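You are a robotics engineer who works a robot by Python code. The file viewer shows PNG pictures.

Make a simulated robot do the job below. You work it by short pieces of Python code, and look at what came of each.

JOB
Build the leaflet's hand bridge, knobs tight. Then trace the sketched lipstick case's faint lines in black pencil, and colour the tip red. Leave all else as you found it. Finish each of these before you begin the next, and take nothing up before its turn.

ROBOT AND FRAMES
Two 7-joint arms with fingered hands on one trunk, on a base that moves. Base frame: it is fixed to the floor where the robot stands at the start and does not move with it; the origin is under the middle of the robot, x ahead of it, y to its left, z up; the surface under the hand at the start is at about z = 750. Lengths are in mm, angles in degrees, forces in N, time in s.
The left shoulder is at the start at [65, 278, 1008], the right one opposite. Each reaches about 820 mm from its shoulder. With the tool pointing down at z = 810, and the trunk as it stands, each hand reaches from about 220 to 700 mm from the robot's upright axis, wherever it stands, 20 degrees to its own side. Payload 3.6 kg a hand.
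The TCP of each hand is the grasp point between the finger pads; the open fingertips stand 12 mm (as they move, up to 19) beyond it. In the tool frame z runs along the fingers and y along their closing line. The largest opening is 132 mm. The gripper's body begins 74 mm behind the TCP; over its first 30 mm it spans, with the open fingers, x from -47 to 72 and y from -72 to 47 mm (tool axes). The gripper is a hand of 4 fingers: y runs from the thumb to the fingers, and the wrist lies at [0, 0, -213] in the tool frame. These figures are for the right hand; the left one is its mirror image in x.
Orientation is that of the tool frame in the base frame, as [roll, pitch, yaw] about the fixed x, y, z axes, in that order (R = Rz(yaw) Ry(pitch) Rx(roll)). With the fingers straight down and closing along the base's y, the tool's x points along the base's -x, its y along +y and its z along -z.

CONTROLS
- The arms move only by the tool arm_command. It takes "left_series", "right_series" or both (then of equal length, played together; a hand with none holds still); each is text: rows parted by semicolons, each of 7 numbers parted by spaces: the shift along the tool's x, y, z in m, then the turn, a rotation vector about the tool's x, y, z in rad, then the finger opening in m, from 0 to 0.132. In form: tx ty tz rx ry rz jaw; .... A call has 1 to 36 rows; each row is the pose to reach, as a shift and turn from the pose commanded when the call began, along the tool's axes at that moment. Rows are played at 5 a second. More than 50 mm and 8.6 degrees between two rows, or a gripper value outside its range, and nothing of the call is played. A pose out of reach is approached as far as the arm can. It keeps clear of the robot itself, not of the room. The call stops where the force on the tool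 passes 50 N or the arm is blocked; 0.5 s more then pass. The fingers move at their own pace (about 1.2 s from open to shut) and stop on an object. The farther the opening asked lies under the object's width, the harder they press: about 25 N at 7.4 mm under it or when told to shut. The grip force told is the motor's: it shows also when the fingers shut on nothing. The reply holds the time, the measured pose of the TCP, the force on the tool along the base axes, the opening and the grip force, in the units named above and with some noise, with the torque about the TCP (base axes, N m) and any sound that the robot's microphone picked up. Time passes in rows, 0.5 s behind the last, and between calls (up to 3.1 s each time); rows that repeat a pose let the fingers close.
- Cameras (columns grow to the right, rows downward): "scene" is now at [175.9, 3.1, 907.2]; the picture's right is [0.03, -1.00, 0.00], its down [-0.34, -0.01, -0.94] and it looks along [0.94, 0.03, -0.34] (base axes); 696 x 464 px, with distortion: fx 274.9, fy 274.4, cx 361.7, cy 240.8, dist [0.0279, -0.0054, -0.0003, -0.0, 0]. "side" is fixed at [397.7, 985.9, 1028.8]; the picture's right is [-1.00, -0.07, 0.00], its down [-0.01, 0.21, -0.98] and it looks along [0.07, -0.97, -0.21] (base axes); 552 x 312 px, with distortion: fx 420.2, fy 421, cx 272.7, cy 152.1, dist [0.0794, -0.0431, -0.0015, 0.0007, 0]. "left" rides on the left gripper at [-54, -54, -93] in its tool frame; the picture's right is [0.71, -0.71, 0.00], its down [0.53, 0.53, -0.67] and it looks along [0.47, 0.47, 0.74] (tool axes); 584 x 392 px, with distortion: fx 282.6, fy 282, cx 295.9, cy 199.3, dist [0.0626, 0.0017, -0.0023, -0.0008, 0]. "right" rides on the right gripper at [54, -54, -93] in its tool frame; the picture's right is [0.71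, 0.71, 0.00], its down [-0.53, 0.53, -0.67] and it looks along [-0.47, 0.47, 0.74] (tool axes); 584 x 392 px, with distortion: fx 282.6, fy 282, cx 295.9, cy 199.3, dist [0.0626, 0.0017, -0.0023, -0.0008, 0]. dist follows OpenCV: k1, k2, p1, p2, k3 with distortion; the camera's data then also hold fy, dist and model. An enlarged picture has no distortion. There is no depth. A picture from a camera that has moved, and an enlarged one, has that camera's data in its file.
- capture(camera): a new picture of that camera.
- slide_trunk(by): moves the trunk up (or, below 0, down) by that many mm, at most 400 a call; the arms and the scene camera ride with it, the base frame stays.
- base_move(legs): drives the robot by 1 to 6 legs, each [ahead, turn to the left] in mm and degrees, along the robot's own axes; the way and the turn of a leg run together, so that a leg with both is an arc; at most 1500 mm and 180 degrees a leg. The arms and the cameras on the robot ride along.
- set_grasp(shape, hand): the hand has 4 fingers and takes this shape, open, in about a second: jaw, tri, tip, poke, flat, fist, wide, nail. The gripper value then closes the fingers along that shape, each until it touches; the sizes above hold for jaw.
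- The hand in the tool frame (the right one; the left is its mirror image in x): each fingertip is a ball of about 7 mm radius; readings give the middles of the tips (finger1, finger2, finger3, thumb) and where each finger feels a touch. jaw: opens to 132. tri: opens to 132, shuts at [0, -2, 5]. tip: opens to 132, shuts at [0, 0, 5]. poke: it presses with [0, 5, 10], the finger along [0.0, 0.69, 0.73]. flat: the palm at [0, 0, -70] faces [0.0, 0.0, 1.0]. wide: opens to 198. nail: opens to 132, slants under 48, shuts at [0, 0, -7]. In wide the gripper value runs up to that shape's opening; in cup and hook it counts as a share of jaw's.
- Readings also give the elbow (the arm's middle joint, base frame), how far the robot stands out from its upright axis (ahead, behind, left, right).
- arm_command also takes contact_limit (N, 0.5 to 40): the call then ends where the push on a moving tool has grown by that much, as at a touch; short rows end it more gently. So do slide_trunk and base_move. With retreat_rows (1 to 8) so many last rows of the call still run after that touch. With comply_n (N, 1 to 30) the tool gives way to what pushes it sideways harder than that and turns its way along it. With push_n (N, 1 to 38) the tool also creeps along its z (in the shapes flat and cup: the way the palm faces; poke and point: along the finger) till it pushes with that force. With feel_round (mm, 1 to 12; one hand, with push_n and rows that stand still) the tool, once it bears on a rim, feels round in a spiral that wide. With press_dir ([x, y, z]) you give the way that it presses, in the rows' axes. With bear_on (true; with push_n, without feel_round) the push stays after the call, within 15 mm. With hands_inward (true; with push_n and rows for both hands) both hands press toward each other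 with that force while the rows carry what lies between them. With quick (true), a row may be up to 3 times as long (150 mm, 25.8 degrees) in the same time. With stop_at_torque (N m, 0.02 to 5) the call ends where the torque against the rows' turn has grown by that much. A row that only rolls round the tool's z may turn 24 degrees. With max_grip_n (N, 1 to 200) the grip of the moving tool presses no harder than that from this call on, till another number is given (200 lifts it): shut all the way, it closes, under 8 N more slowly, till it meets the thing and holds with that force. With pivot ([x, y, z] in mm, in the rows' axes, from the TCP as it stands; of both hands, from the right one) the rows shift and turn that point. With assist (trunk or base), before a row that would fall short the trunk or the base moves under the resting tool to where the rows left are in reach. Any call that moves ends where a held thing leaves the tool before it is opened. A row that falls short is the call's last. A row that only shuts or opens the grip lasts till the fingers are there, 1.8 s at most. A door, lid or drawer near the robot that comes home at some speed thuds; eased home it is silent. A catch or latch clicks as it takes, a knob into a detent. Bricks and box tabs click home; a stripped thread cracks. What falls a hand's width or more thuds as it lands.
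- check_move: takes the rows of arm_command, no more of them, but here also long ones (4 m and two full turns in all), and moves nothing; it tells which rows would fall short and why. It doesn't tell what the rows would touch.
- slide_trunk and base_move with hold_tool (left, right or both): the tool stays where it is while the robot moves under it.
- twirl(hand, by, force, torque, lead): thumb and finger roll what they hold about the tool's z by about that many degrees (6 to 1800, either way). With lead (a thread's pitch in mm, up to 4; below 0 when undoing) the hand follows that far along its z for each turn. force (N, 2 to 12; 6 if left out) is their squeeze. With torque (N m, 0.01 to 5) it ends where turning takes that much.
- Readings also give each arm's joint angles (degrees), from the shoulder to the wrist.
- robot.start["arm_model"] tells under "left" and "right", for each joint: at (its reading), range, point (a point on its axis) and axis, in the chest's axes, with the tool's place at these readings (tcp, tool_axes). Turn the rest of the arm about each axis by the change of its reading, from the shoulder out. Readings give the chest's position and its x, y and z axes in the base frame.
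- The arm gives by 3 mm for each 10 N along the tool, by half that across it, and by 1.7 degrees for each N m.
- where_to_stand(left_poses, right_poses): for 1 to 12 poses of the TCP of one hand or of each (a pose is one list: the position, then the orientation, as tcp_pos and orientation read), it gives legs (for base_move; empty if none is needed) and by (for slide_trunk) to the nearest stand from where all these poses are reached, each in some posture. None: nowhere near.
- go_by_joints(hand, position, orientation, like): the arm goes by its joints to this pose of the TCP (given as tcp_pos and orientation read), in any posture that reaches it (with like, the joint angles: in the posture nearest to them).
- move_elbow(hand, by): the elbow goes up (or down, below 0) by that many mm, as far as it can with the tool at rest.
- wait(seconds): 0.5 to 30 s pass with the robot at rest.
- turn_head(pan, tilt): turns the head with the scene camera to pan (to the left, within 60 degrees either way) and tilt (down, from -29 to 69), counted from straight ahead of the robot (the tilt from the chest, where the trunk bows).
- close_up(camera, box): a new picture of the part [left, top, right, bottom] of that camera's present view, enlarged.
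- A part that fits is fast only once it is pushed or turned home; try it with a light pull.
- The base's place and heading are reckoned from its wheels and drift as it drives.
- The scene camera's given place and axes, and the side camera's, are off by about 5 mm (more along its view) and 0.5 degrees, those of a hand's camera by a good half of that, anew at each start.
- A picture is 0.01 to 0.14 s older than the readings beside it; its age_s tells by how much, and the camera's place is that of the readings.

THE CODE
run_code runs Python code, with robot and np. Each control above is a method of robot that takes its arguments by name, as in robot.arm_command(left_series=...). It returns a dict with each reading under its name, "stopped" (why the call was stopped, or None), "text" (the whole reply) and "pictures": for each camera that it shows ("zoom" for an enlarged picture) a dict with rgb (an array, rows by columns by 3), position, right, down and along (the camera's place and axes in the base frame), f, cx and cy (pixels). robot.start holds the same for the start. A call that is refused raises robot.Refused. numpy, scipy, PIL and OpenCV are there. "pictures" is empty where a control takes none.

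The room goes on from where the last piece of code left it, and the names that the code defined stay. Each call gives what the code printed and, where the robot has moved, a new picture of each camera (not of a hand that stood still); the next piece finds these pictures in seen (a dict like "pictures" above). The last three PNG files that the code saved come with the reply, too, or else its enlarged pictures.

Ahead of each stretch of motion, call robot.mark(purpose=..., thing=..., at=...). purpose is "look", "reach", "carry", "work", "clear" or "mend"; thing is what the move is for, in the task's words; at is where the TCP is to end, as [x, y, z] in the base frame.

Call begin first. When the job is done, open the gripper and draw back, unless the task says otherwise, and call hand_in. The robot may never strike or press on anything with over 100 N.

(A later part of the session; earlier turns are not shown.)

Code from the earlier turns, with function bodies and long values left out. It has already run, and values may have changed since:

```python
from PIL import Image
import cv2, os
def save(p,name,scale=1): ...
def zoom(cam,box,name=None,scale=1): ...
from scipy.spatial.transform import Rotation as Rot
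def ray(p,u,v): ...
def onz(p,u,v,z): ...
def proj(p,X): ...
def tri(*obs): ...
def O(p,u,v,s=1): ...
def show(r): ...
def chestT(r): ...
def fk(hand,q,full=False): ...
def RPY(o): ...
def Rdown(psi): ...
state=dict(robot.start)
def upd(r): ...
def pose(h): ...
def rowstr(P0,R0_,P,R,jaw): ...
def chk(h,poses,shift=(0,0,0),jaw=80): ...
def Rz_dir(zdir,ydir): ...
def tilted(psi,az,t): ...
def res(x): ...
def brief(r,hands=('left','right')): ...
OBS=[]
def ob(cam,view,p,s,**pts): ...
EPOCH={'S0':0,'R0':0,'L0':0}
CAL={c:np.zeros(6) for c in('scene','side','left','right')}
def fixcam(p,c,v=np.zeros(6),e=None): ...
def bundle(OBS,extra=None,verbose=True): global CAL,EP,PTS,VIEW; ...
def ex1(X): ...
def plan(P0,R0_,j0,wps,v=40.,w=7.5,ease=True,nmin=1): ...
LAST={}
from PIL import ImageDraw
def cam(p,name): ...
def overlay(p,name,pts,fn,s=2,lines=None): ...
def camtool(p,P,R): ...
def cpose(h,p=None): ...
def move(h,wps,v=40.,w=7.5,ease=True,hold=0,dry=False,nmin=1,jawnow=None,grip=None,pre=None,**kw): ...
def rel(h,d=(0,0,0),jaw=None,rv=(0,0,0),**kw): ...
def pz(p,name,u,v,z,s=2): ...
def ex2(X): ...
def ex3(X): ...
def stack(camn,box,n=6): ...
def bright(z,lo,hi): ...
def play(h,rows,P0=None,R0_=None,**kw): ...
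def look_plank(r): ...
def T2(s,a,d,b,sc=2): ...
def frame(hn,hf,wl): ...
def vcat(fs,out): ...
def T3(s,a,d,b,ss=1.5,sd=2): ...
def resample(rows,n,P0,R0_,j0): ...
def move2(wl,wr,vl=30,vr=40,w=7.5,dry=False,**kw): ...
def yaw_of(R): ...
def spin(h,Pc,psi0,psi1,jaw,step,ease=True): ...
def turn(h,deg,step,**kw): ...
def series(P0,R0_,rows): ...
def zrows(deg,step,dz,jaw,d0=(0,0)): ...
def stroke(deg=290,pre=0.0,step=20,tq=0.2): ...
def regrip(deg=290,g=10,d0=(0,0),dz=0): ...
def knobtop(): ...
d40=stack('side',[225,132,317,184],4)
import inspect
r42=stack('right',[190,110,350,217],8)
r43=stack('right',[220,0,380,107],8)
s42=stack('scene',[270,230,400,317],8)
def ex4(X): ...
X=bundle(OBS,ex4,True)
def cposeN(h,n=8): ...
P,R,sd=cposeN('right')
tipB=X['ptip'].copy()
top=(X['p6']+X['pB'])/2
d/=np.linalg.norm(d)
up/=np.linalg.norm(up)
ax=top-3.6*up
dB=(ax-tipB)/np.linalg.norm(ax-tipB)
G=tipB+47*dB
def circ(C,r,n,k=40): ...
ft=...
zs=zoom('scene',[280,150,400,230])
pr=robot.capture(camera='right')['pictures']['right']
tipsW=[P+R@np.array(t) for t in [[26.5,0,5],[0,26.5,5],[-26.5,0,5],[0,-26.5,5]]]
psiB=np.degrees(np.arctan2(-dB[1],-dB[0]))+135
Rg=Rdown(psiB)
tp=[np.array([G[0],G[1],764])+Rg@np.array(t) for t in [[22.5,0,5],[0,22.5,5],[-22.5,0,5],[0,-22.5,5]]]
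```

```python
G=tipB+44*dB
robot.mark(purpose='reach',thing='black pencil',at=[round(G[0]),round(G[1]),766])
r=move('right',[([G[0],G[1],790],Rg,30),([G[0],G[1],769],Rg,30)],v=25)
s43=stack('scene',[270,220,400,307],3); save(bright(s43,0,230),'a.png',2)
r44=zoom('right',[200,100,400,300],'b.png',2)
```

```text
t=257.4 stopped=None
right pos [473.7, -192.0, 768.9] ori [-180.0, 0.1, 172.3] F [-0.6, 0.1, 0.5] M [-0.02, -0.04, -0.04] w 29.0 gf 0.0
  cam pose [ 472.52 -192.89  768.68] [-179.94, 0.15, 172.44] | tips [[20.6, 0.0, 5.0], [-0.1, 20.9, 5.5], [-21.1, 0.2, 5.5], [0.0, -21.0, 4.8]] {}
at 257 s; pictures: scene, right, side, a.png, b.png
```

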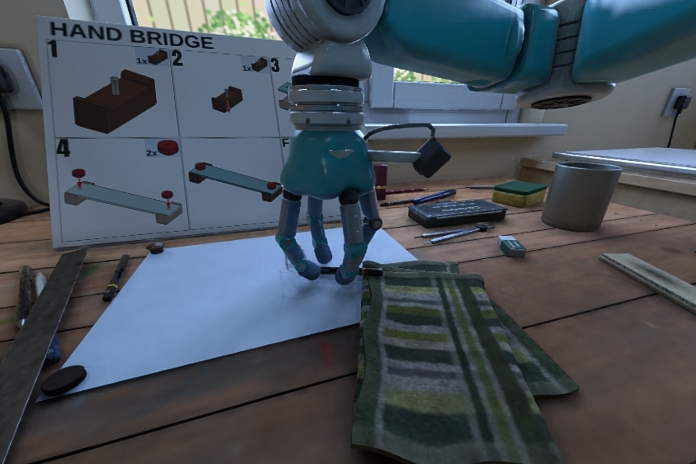

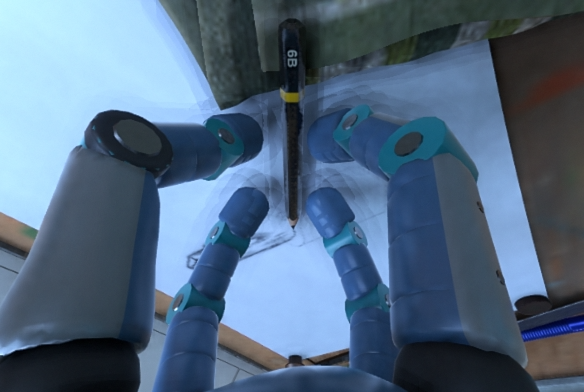

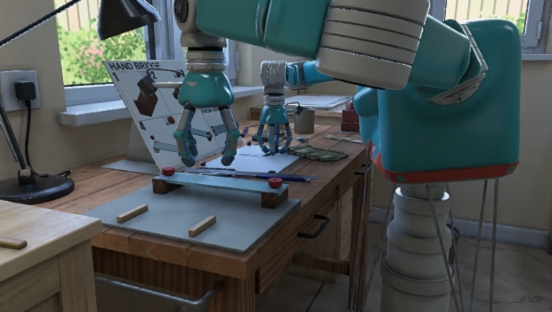

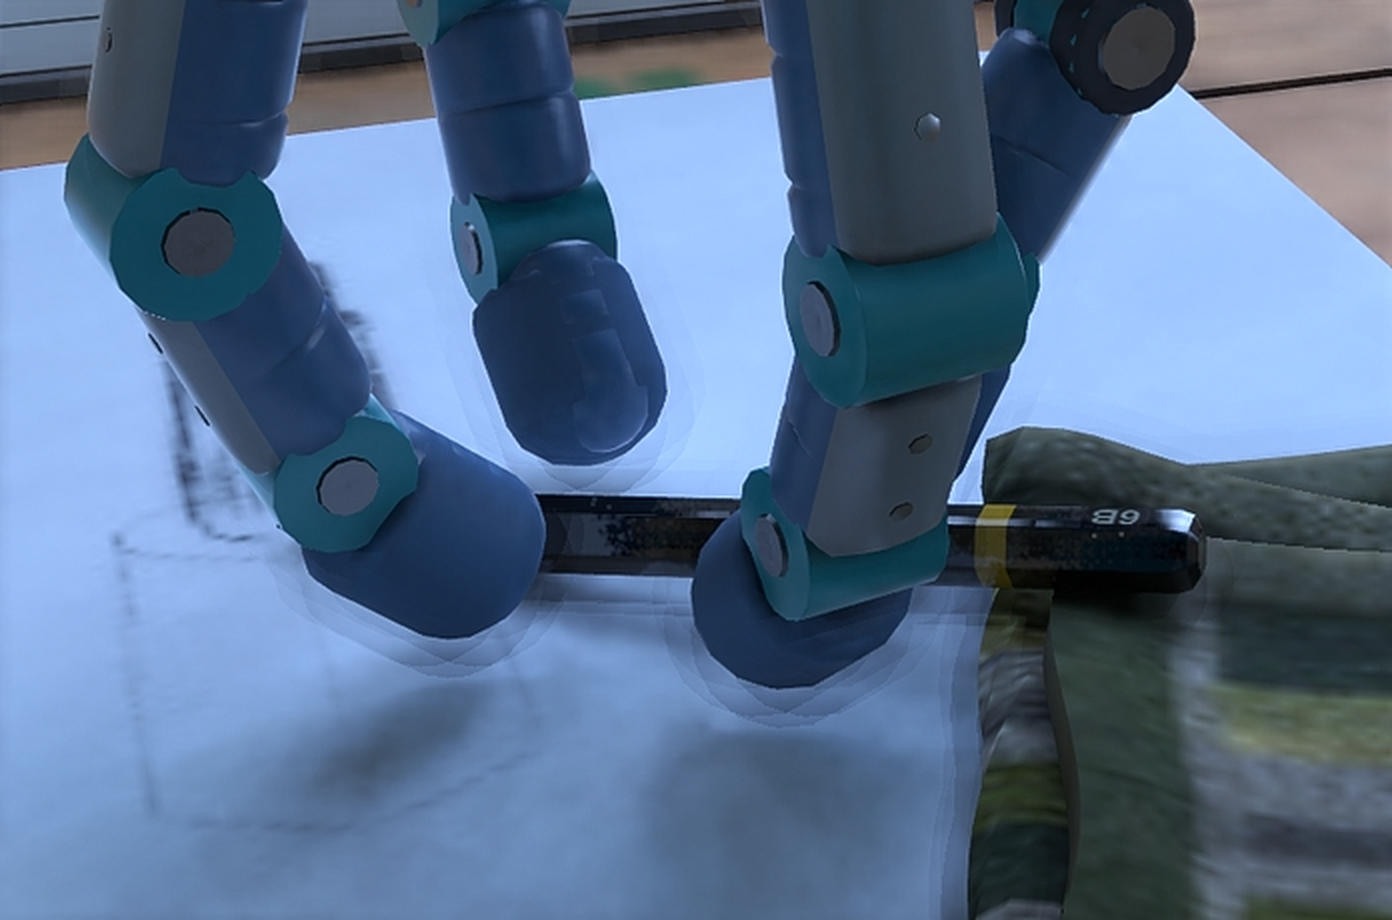

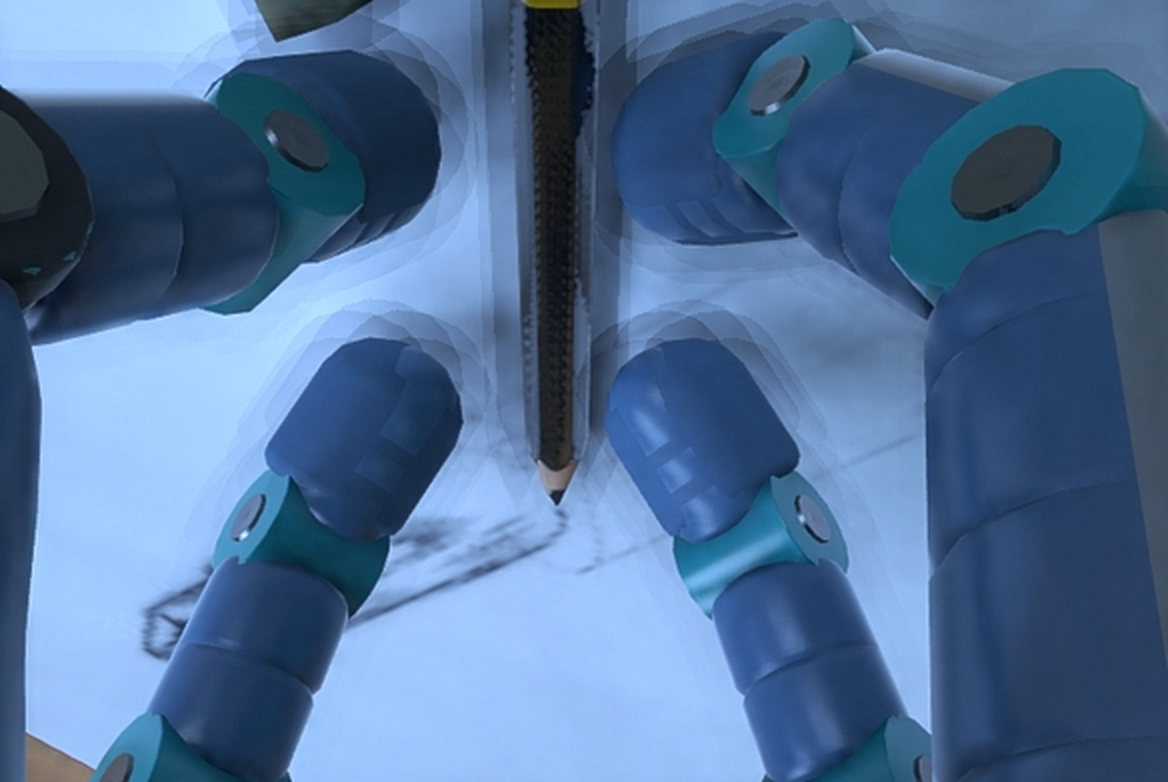

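```python
r45=stack('right',[215,5,375,112],3); r46=stack('right',[180,190,340,297],3)
P,R=cpose('right'); sh=R@np.array([.707,.707,0])*2.9; print(sh)
rows=[(P+sh*.7+[0,0,-1],R,30),(P+sh+[0,0,-2],R,30)]+[(P+sh+[0,0,-2-k],R,30) for k in np.arange(0.8,6.5,0.8)]
r=play('right',rows,P,R,contact_limit=1.5)
print(r['text'])
s44=stack('scene',[270,220,400,307],3); save(bright(s44,0,230),'a.png',2)
r47=zoom('right',[200,100,400,300],'b.png',2)
```

```text
[-1.76  2.3  -0.01]
t=259.3 stopped=stopped in row 7 (right hand): the force on the tool changed by as much as was asked; the commanded pose now lies on the row's line, as far along as the tool got
right pos [472.3, -188.7, 765.8] ori [-180.0, 0.2, 172.3] F [0.2, 0.9, 0.6] M [-0.01, -0.04, 0.02] w 29.7 gf 0.0
  cam pose [ 472.44 -188.69  765.21] [179.99, 0.32, 172.28] | tips [[21.9, -0.2, 5.1], [-0.3, 22.2, 4.5], [-22.5, 0.4, 4.8], [0.0, -21.0, 4.8]] {}
clock: 259.3
left_tcp_pos: [541.8, 351.9, 878.5]
left_orientation: [-179.9, 0.0, -125.1]
left_ft_force: [0.7, 0.2, 0.0]
left_moment: [-0.05, -0.01, 0.03]
left_gripper_width: 57.8
left_gripper_force: 0.0
left_shape: jaw
left_fingertips: [[-36.3, -0.8, 5.9], [0.7, 36.5, 6.3], [37.1, -0.1, 6.0], [0.3, -36.2, 5.4]]
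left_joint angles: [71.1, 80.8, -48.9, 111.7, -81.5, 98.4, 13.5]
left_elbow: [329.4, 547.7, 1047.4]
right_tcp_pos: [472.3, -188.7, 765.8]
right_orientation: [-180.0, 0.2, 172.3]
right_ft_force: [0.2, 0.9, 0.6]
right_moment: [-0.01, -0.04, 0.02]
right_gripper_width: 29.7
right_gripper_force: 0.0
right_shape: jaw
right_fingertips: [[21.9, -0.2, 5.1], [-0.3, 22.2, 4.5], [-22.5, 0.4, 4.8], [0.0, -21.0, 4.8]]
right_joint angles: [68.4, 56.1, -60.8, 127.9, 81.0, -94.3, 1.3]
right_elbow: [411.6, -470.7, 961.1]
right joints allow a turn about the tool's z of: [170.0, -170.0]
trunk travel left (down, up): [-284.0, 392.0]
robot x, y, heading: [105.8, 0.9, -0.4]
stands out: [539.0, 254.0, 612.0, 536.0]
chest position: [130.8, 0.7, 1006.7]
chest axes: [[0.994, -0.0011, -0.109], [0.0011, 1.0, -0.0001], [0.109, -0.0001, 0.994]]
head pan, tilt: [-38.0, 24.0]
stopped in row 7 (right hand): the force on the tool changed by as much as was asked; the commanded pose now lies on the row's line, as far along as the tool got
at 259 s; pictures: scene, right, side, a.png, b.png
```

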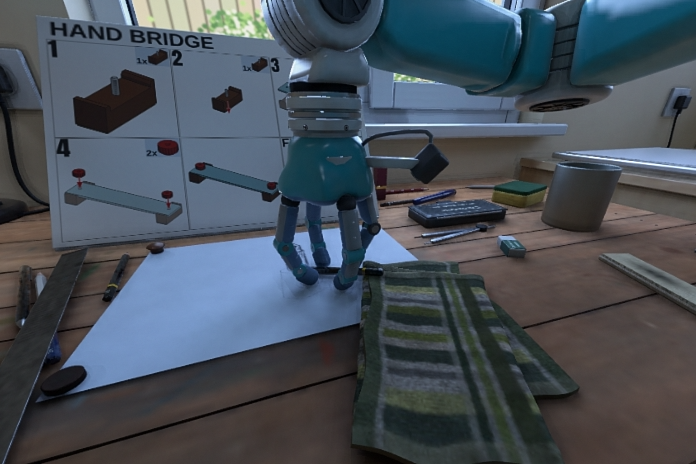

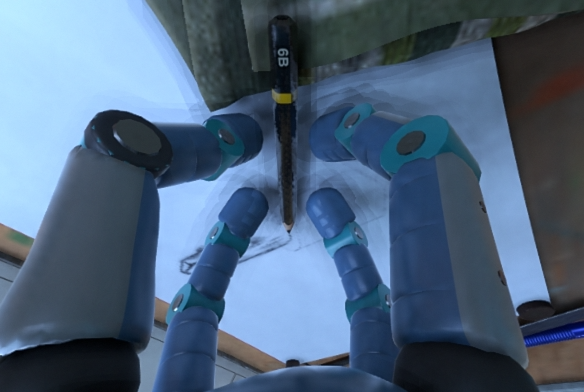

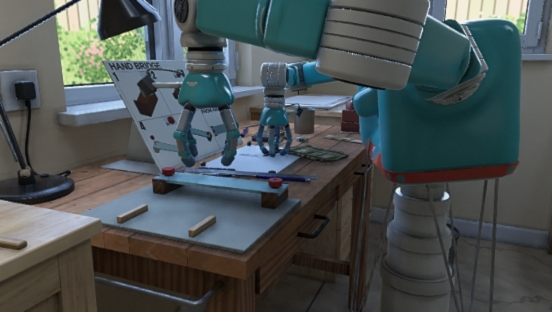

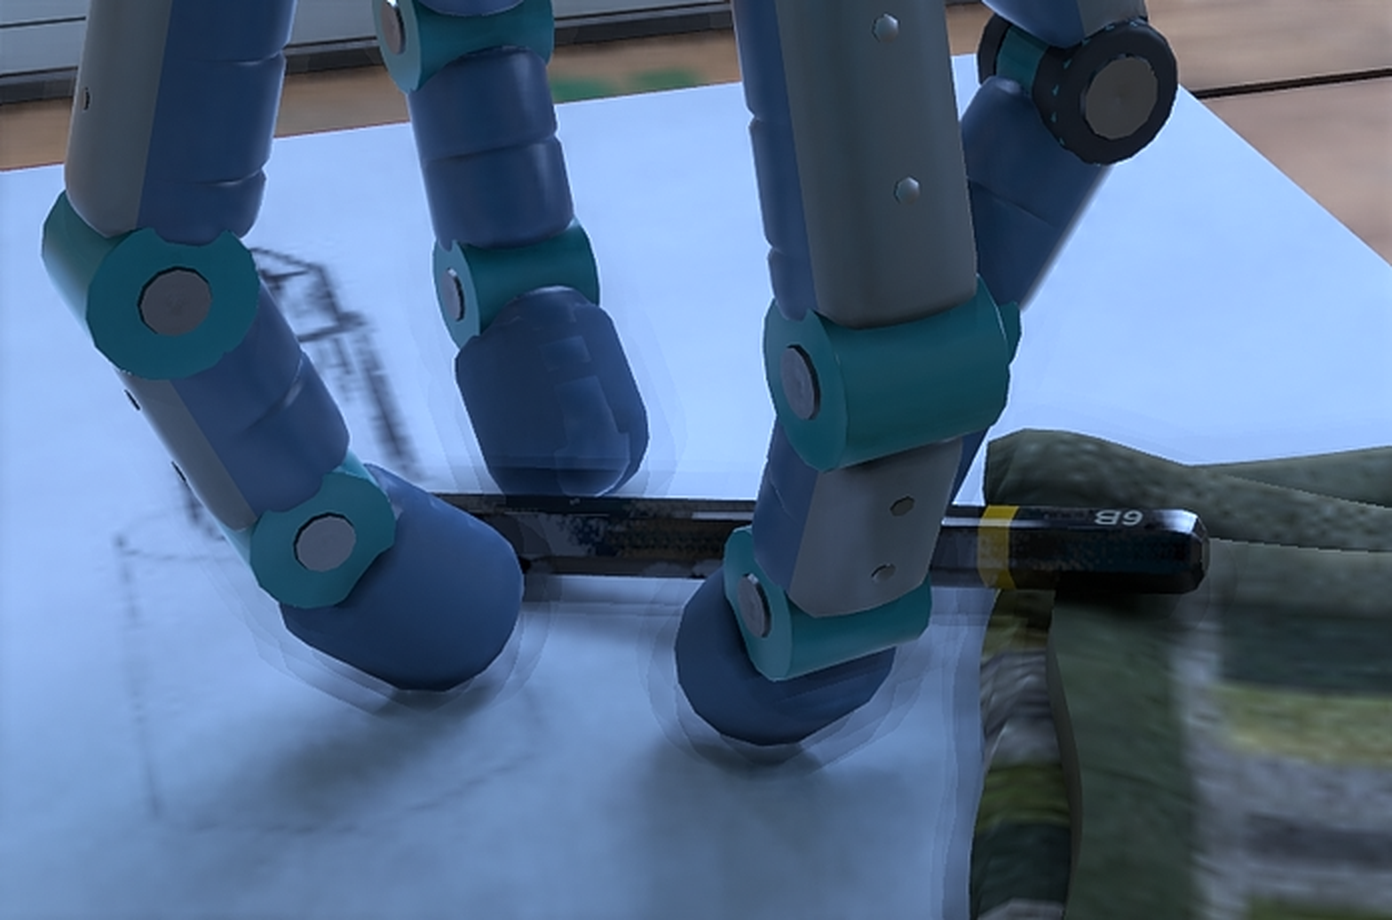

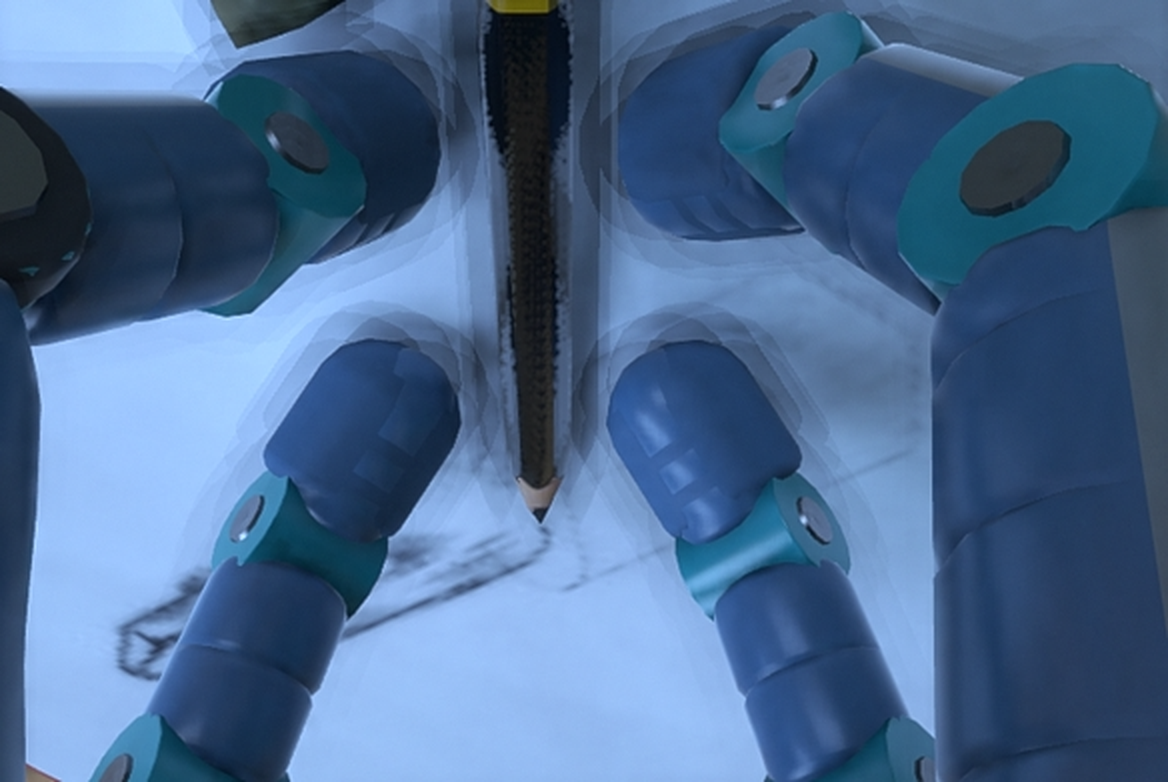

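```python
P,R=cpose('right'); PgB,RgB=P.copy(),R.copy()
r=play('right',[(P,R,0),(P,R,0)],P,R,max_grip_n=14)
s45=stack('scene',[270,220,400,307],3); save(bright(s45,0,230),'a.png',2)
r48=zoom('right',[200,100,400,300],'b.png',2)
```

```text
t=260.2 stopped=None
right pos [471.4, -188.5, 765.2] ori [179.9, 0.2, 172.3] F [1.0, 0.4, 4.6] M [0.07, 0.02, -0.02] w 8.9 gf 0.0
  cam pose [ 470.97 -188.85  765.95] [179.92, 0.18, 172.36] | tips [[14.0, 0.5, 5.3], [0.5, 14.6, 6.3], [-11.8, 0.0, 6.0], [-0.3, -11.6, 6.5]] {'right_touch': [[10.1, -3.8, 6.9], [-4.2, 11.4, 7.0], [-7.8, 3.9, 5.5], [3.5, -8.0, 5.0]]}
at 260 s; pictures: scene, right, side, a.png, b.png
```

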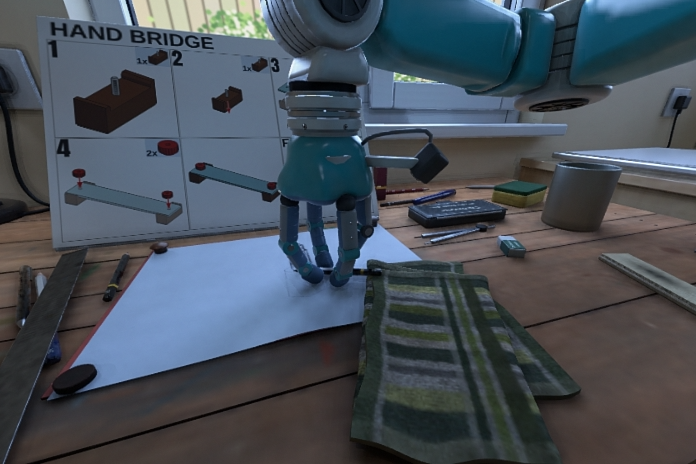

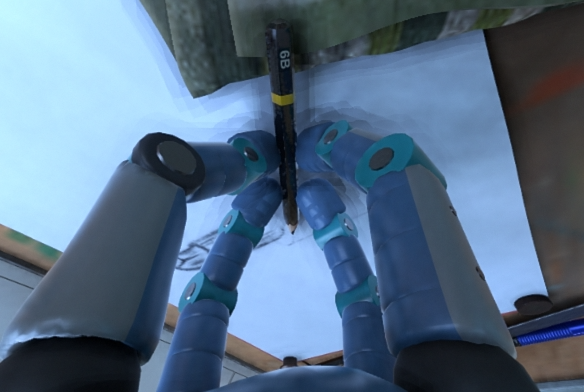

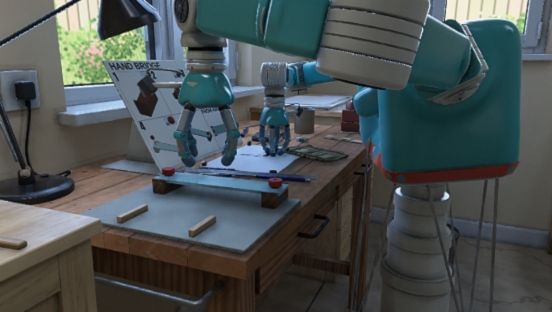

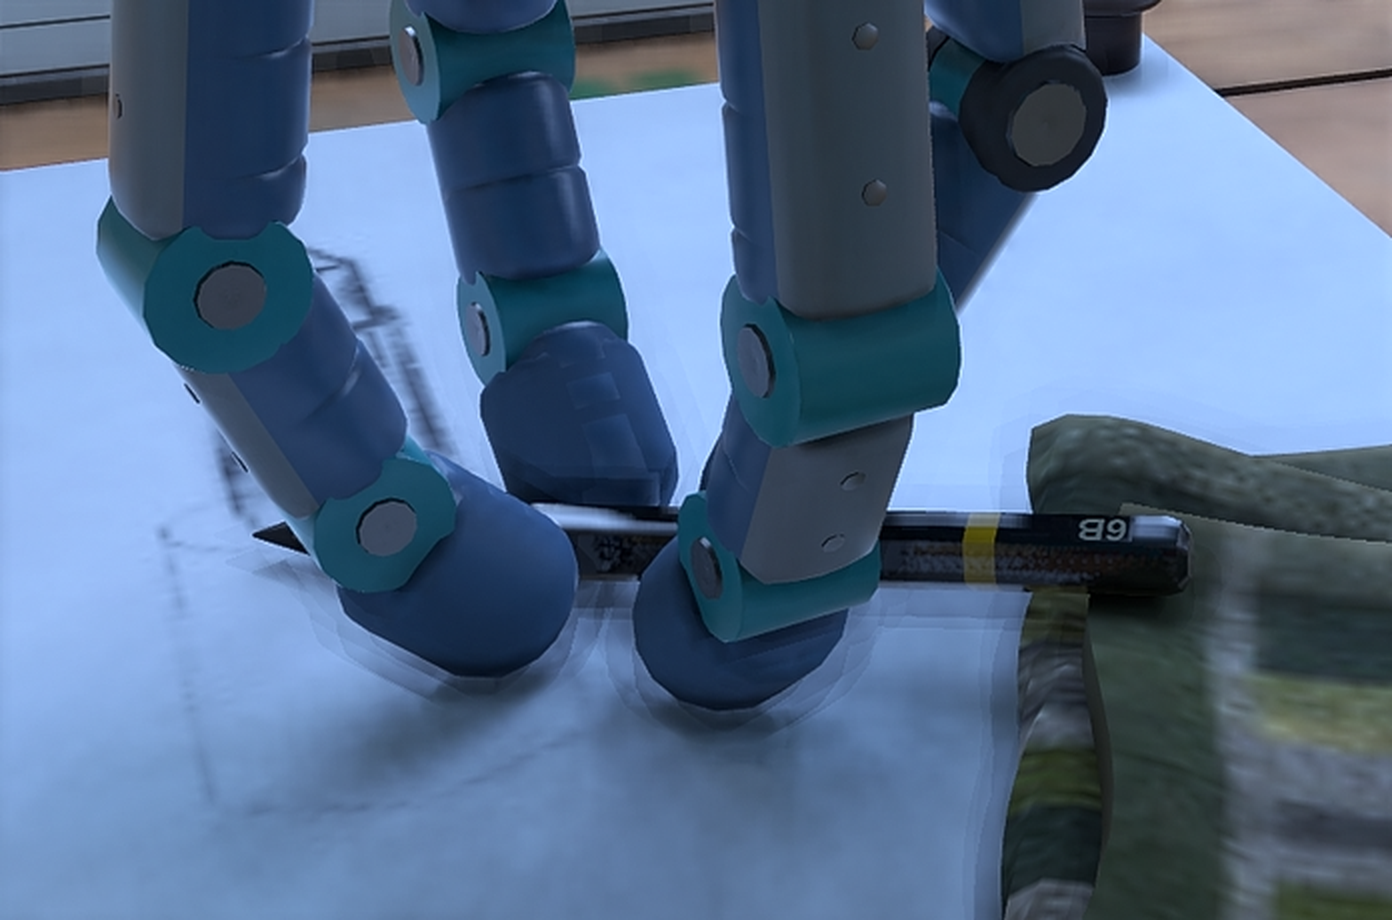

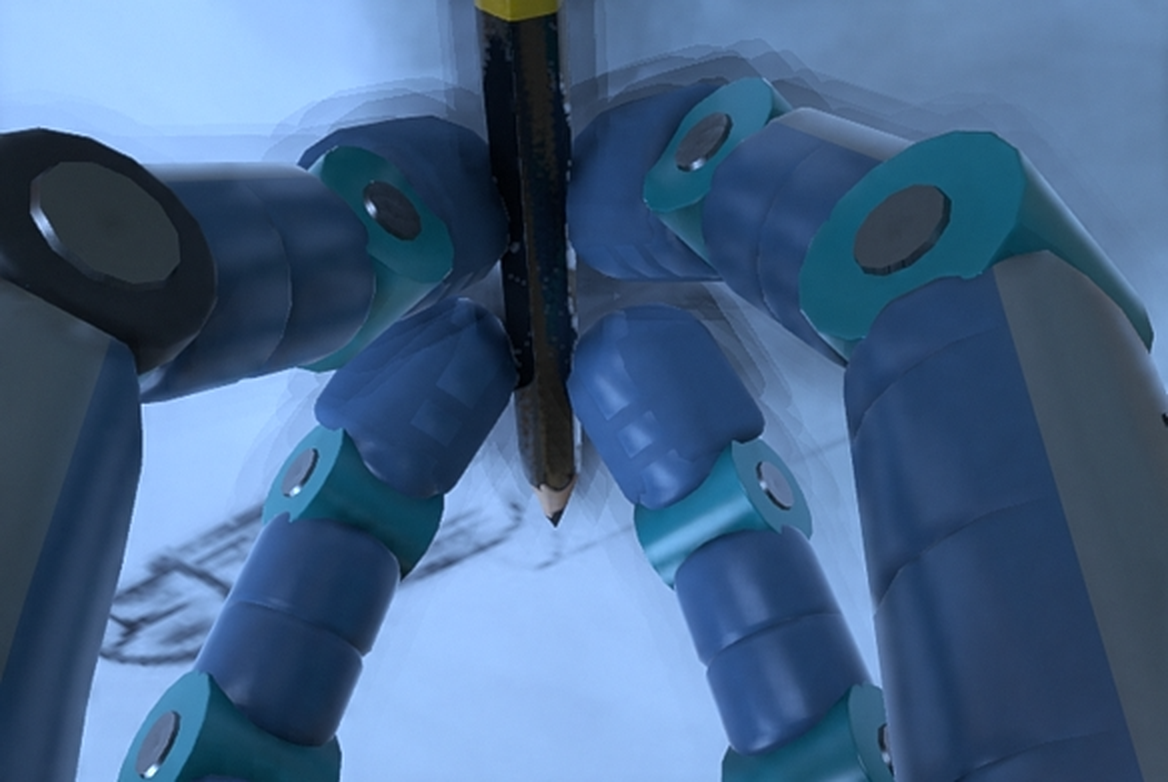

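```python
c=robot.capture(camera='scene'); print({k:v for k,v in c.items() if k!='pictures'}); print(LAST['r']['text'])
save(c['pictures']['scene'],'a.png',2)
z=stack('scene',[20,270,220,403],3); save(bright(z,0,230),'b.png',2)
```

```text
{'stopped': None, 'text': 'taken', 'taken': ''}
clock: 260.2
left_tcp_pos: [541.6, 352.0, 878.6]
left_orientation: [-179.9, 0.0, -125.1]
left_ft_force: [-0.3, 0.0, 0.0]
left_mean force: [-0.3, -0.03, 0.1]
left_moment: [-0.01, 0.0, 0.0]
left_gripper_width: 57.8
left_gripper_force: 0.1
left_shape: jaw
left_fingertips: [[-36.3, -0.8, 5.9], [0.7, 36.5, 6.3], [37.1, -0.1, 6.0], [0.3, -36.2, 5.4]]
left_joint angles: [71.1, 80.7, -48.9, 111.7, -81.5, 98.4, 13.5]
left_elbow: [329.4, 547.7, 1047.4]
right_tcp_pos: [471.4, -188.5, 765.2]
right_orientation: [179.9, 0.2, 172.3]
right_ft_force: [1.0, 0.4, 4.6]
right_mean force: [0.25, 0.78, 2.98]
right_moment: [0.07, 0.02, -0.02]
right_gripper_width: 8.9
right_gripper_force: 0.0
right_shape: jaw
right_fingertips: [[14.0, 0.5, 5.3], [0.5, 14.6, 6.3], [-11.8, 0.0, 6.0], [-0.3, -11.6, 6.5]]
right_touch: [[10.1, -3.8, 6.9], [-4.2, 11.4, 7.0], [-7.8, 3.9, 5.5], [3.5, -8.0, 5.0]]
right_joint angles: [68.5, 56.0, -60.7, 127.9, 81.0, -94.3, 1.4]
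right_elbow: [412.2, -472.6, 966.2]
right joints allow a turn about the tool's z of: [170.0, -170.0]
trunk travel left (down, up): [-284.0, 392.0]
robot x, y, heading: [105.8, 0.9, -0.4]
stands out: [539.0, 254.0, 613.0, 535.0]
chest position: [130.6, 0.8, 1006.7]
chest axes: [[0.9941, -0.0011, -0.1087], [0.0011, 1.0, -0.0002], [0.1087, 0.0001, 0.9941]]
head pan, tilt: [-38.0, 24.0]
at 260 s; pictures: a.png, b.png
```

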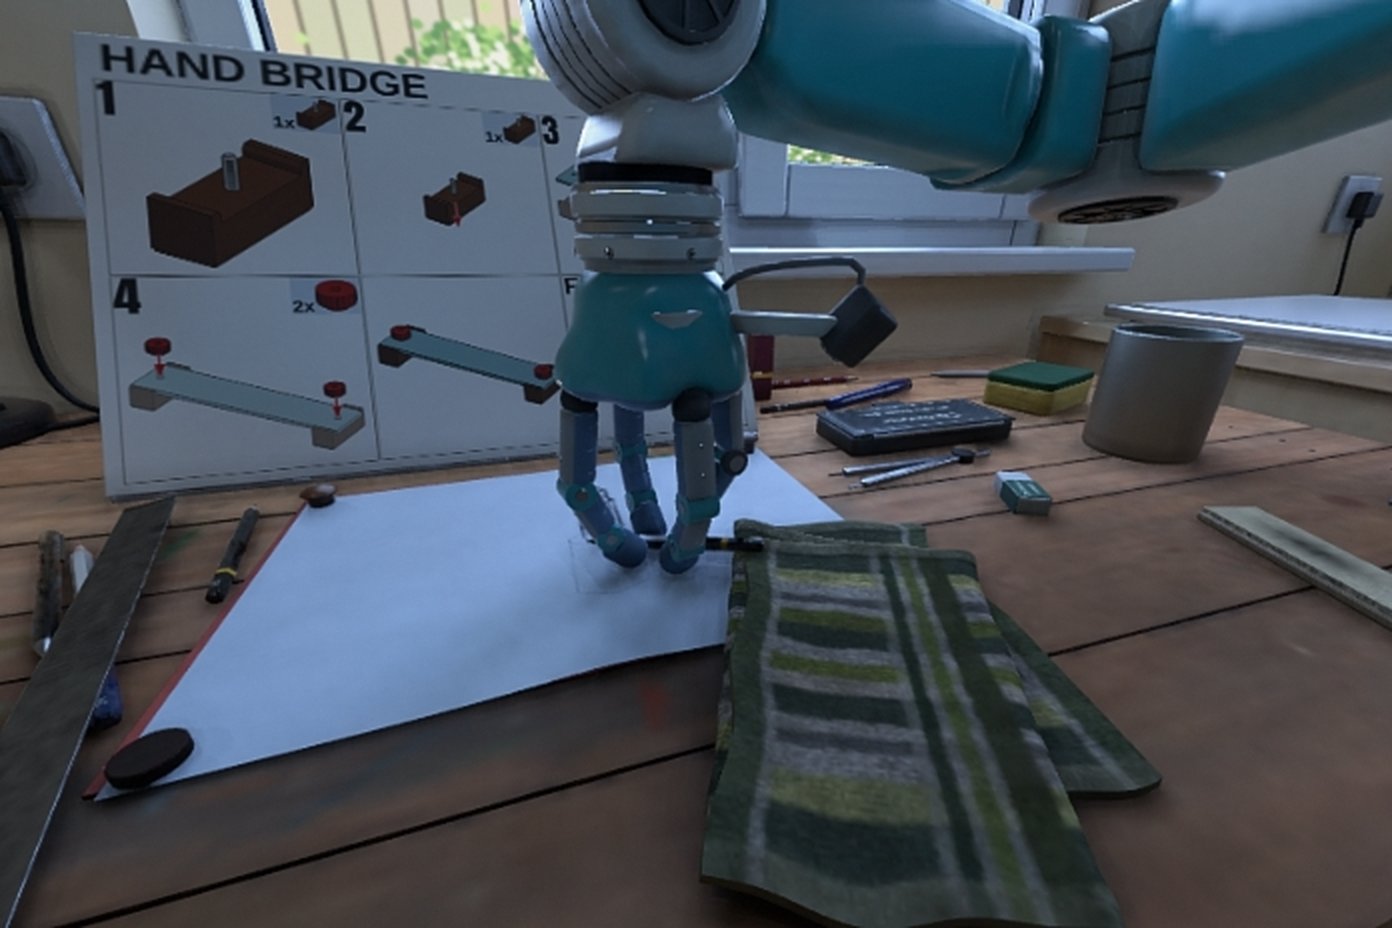

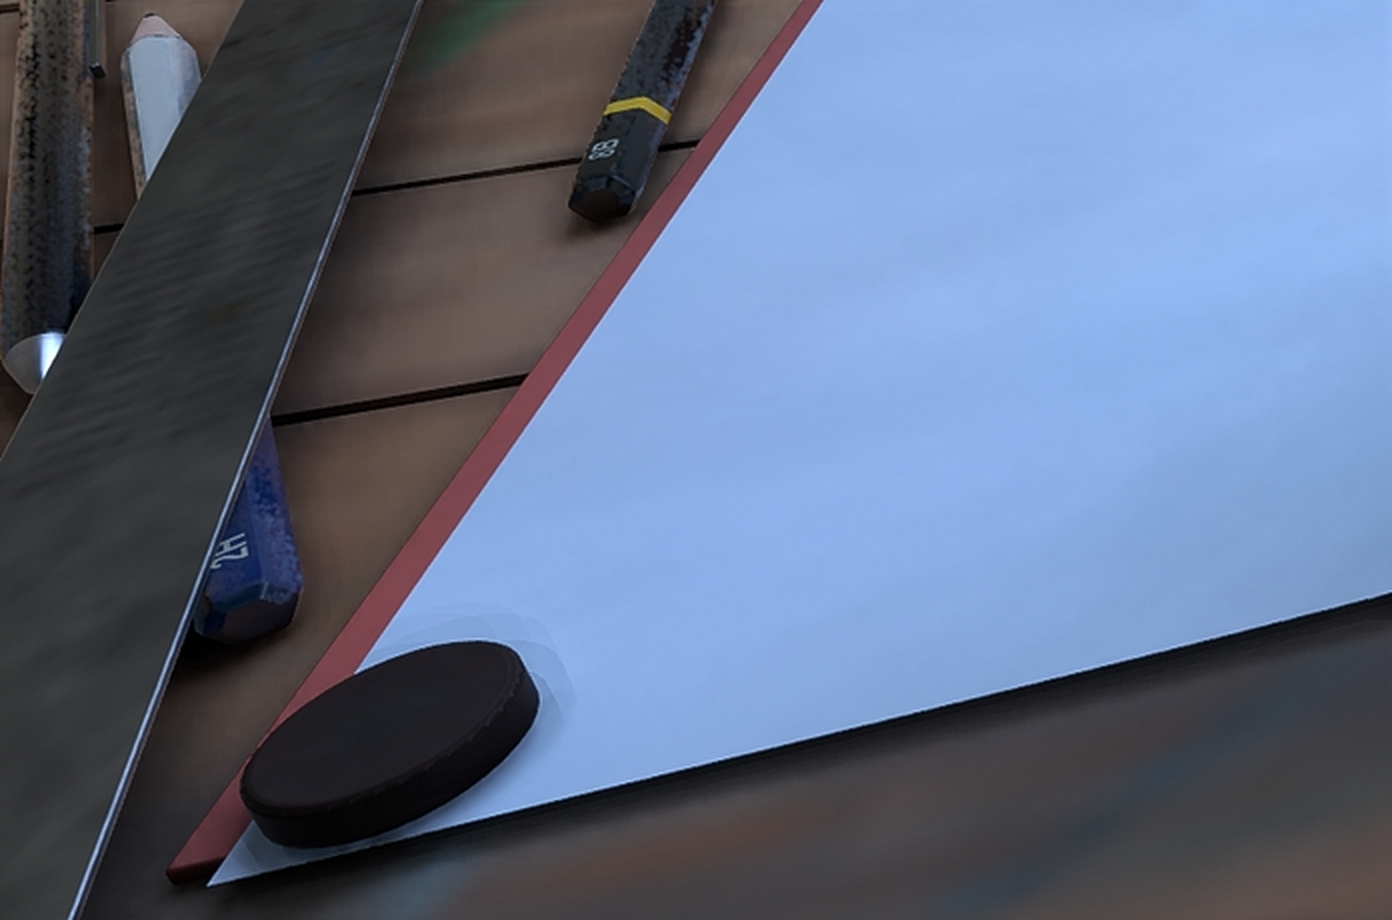

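```python
robot.mark(purpose='carry',thing='black pencil',at=[471,-189,785])
P,R=cpose('right')
r=play('right',[(P+[0,0,k],R,0) for k in (1.5,4,8,13,18,20)],P,R)
print(r['right_mean force'] if 'right_mean force' in r else '')
s46=stack('scene',[250,210,420,323],3); save(bright(s46,0,230),'a.png',2)
r49=zoom('right',[200,100,400,300],'b.png',2)
```

```text
t=261.9 stopped=None
right pos [471.8, -188.2, 783.7] ori [-180.0, 0.2, 172.3] F [-0.1, 0.4, -0.6] M [0.03, 0.0, 0.01] w 8.0 gf 13.7
  cam pose [ 472.24 -189.76  782.95] [-179.91, 0.25, 172.24] | tips [[11.3, 0.7, 5.1], [0.6, 12.2, 5.6], [-8.7, 0.1, 4.6], [0.8, -9.6, 5.0]] {'right_touch': [[7.9, -3.6, 5.1], [-2.5, 9.2, 4.9], [-6.0, 1.4, 4.5], [2.0, -6.1, 5.5]]}
at 262 s; pictures: scene, right, side, a.png, b.png
```

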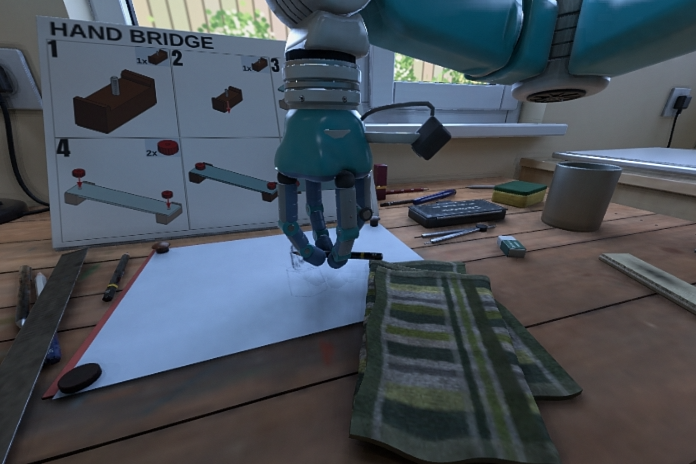

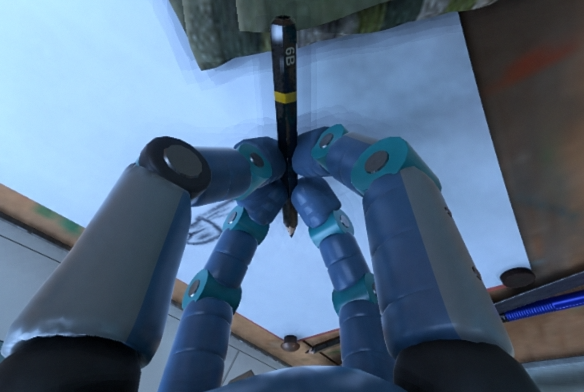

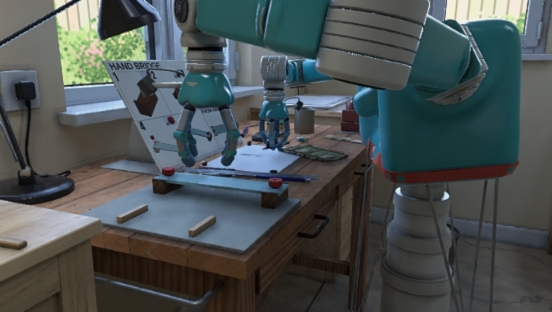

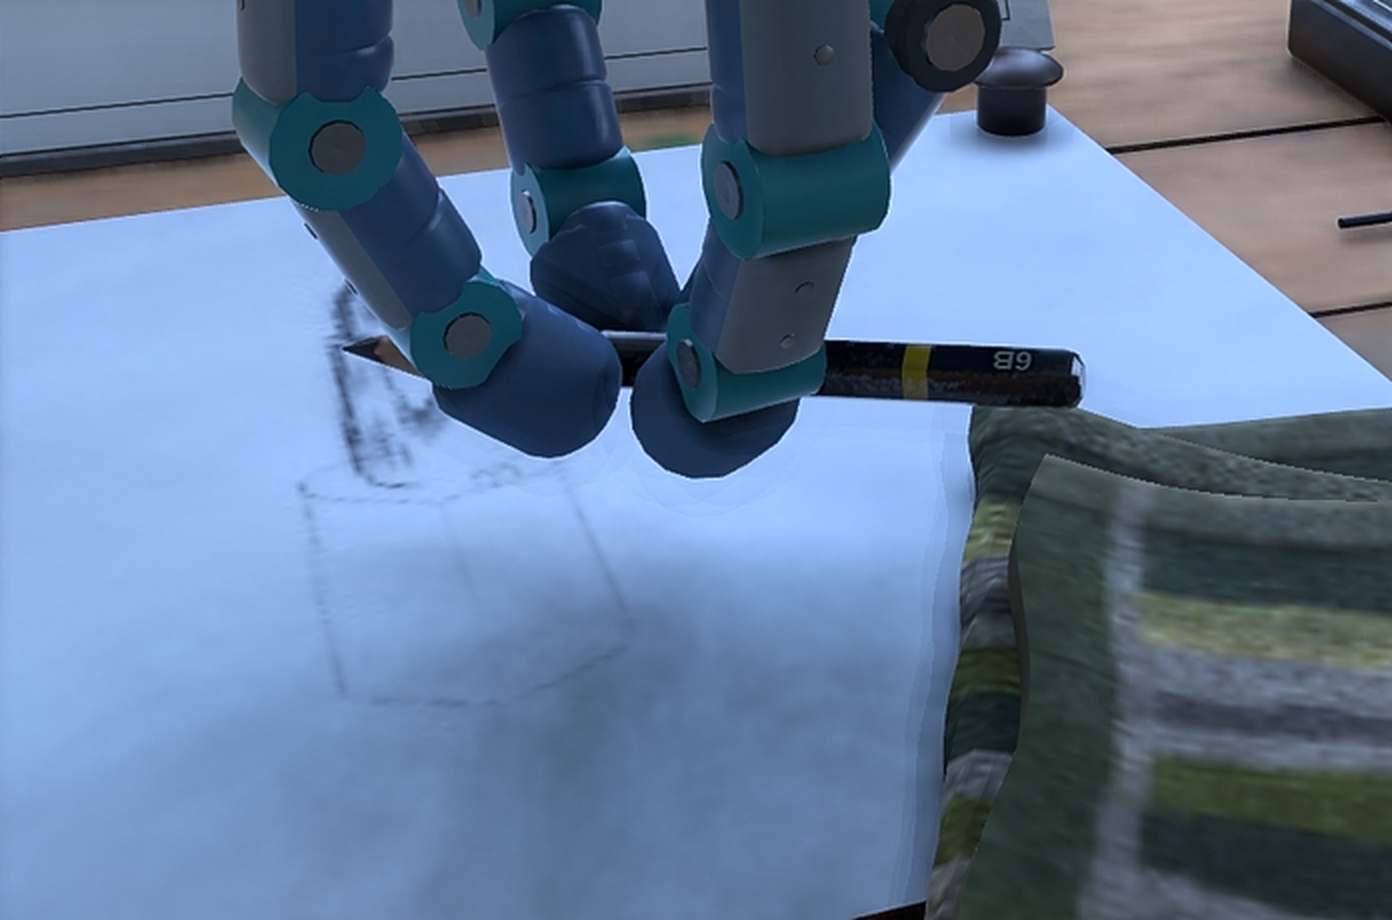

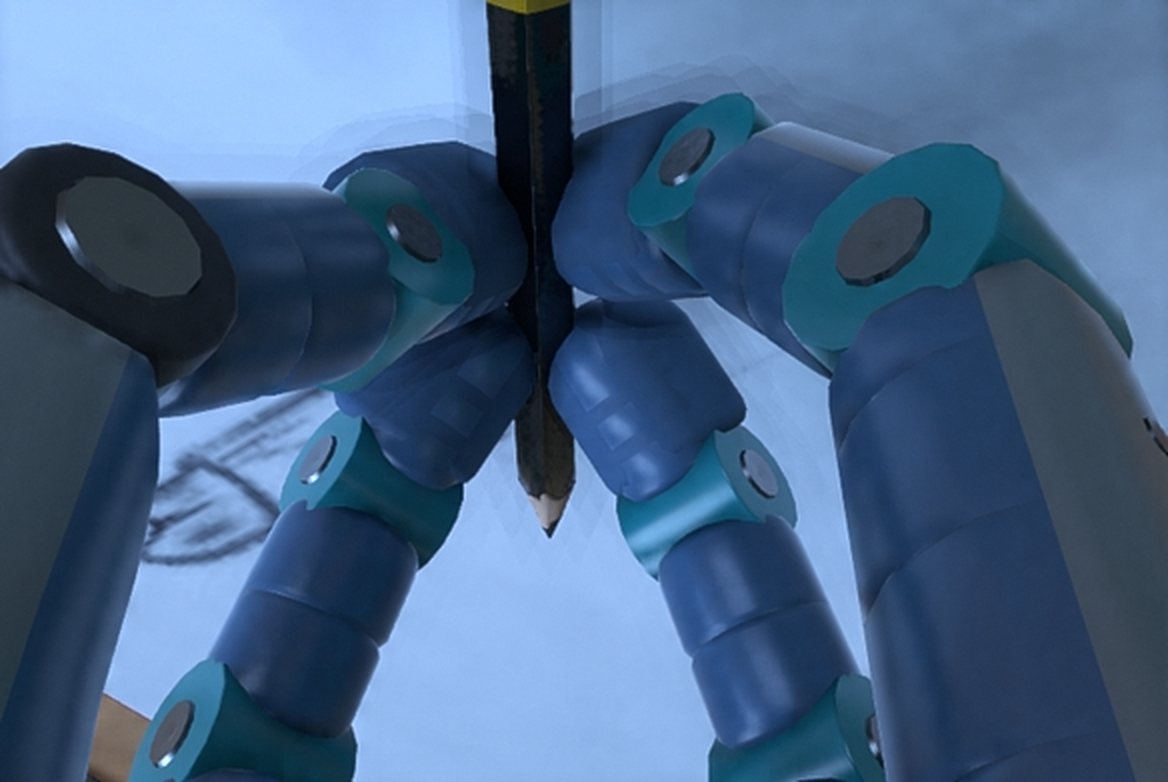

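```python
from scipy import ndimage as ndi
ZP=750.6
azS=np.radians(-19.65); su=np.array([np.cos(azS),np.sin(azS),0]); sv=np.array([-np.sin(azS),np.cos(azS),0])  # su: away from robot, sv: to the left
S0=np.array([515.,-175,ZP])
def W(a,b,z=0): return S0+a*su+b*sv+np.array([0,0,z])
def UV(P): d=np.array(P,float)-S0; return np.array([d@su,d@sv])
def rect(p,name,ar=(-65,70),br=(-40,40),k=8,z=0,q=None):
    q=cam(p,name) if q is None else q
    A=np.arange(ar[1],ar[0],-1/k); B=np.arange(br[1],br[0],-1/k)
    G=S0+A[:,None,None]*su+B[None,:,None]*sv+[0,0,z]
    uv=proj(q,G.reshape(-1,3)).reshape(len(A),len(B),2).astype(np.float32)
    src=(p['rgbf'] if 'rgbf' in p else p['rgb']).astype(np.float32)
    return cv2.remap(src,uv[...,0],uv[...,1],cv2.INTER_CUBIC,borderValue=0)
def enh(im,k=8,lo=.86,hi=1.03,sg=.25):
    g=im.mean(2); g=ndi.gaussian_filter(g,sg*k); bg=ndi.median_filter(g[::4,::4],size=int(2*k)+1); bg=cv2.resize(bg,(g.shape[1],g.shape[0])); 
    return np.clip((g/np.maximum(bg,1)-lo)/(hi-lo),0,1)*255
def grid(img,ar,br,k,fn,lines=None,step=10,pts=None):
    im=Image.fromarray(np.clip(img,0,255).astype(np.uint8)).convert('RGB'); d=ImageDraw.Draw(im)
    for a in range(int(np.ceil(ar[0]/step))*step,int(ar[1])+1,step):
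        y=(ar[1]-a)*k; d.line([0,y,8,y],fill='red'); d.text((10,y-5),str(a),fill='red')
        for b in range(int(np.ceil(br[0]/step))*step,int(br[1])+1,step):
            x=(br[1]-b)*k; d.ellipse([x-1,y-1,x+1,y+1],fill='red')
    for b in range(int(np.ceil(br[0]/step))*step,int(br[1])+1,step):
        x=(br[1]-b)*k; d.line([x,0,x,8],fill='red'); d.text((x+2,10),str(b),fill='red')
    for L in lines or []: d.line([((br[1]-b)*k,(ar[1]-a)*k) for a,b in L],fill=(0,200,0))
    for n,(a,b) in (pts or {}).items():
        x,y=(br[1]-b)*k,(ar[1]-a)*k; d.ellipse([x-3,y-3,x+3,y+3],outline=(0,120,255)); d.text((x+5,y+3),n,fill=(0,120,255))
    im.save(fn)
s47=stack('scene',[245,232,361,309],24)
ar,br=(-70,30),(-45,45)
im=rect(s47,'scene',ar,br,10); grid(enh(im,10),ar,br,10,'a.png')
z=stack('scene',[190,290,400,400],3); save(bright(z,0,230),'b.png',2)
```

```text
at 262 s; pictures: a.png, b.png
```

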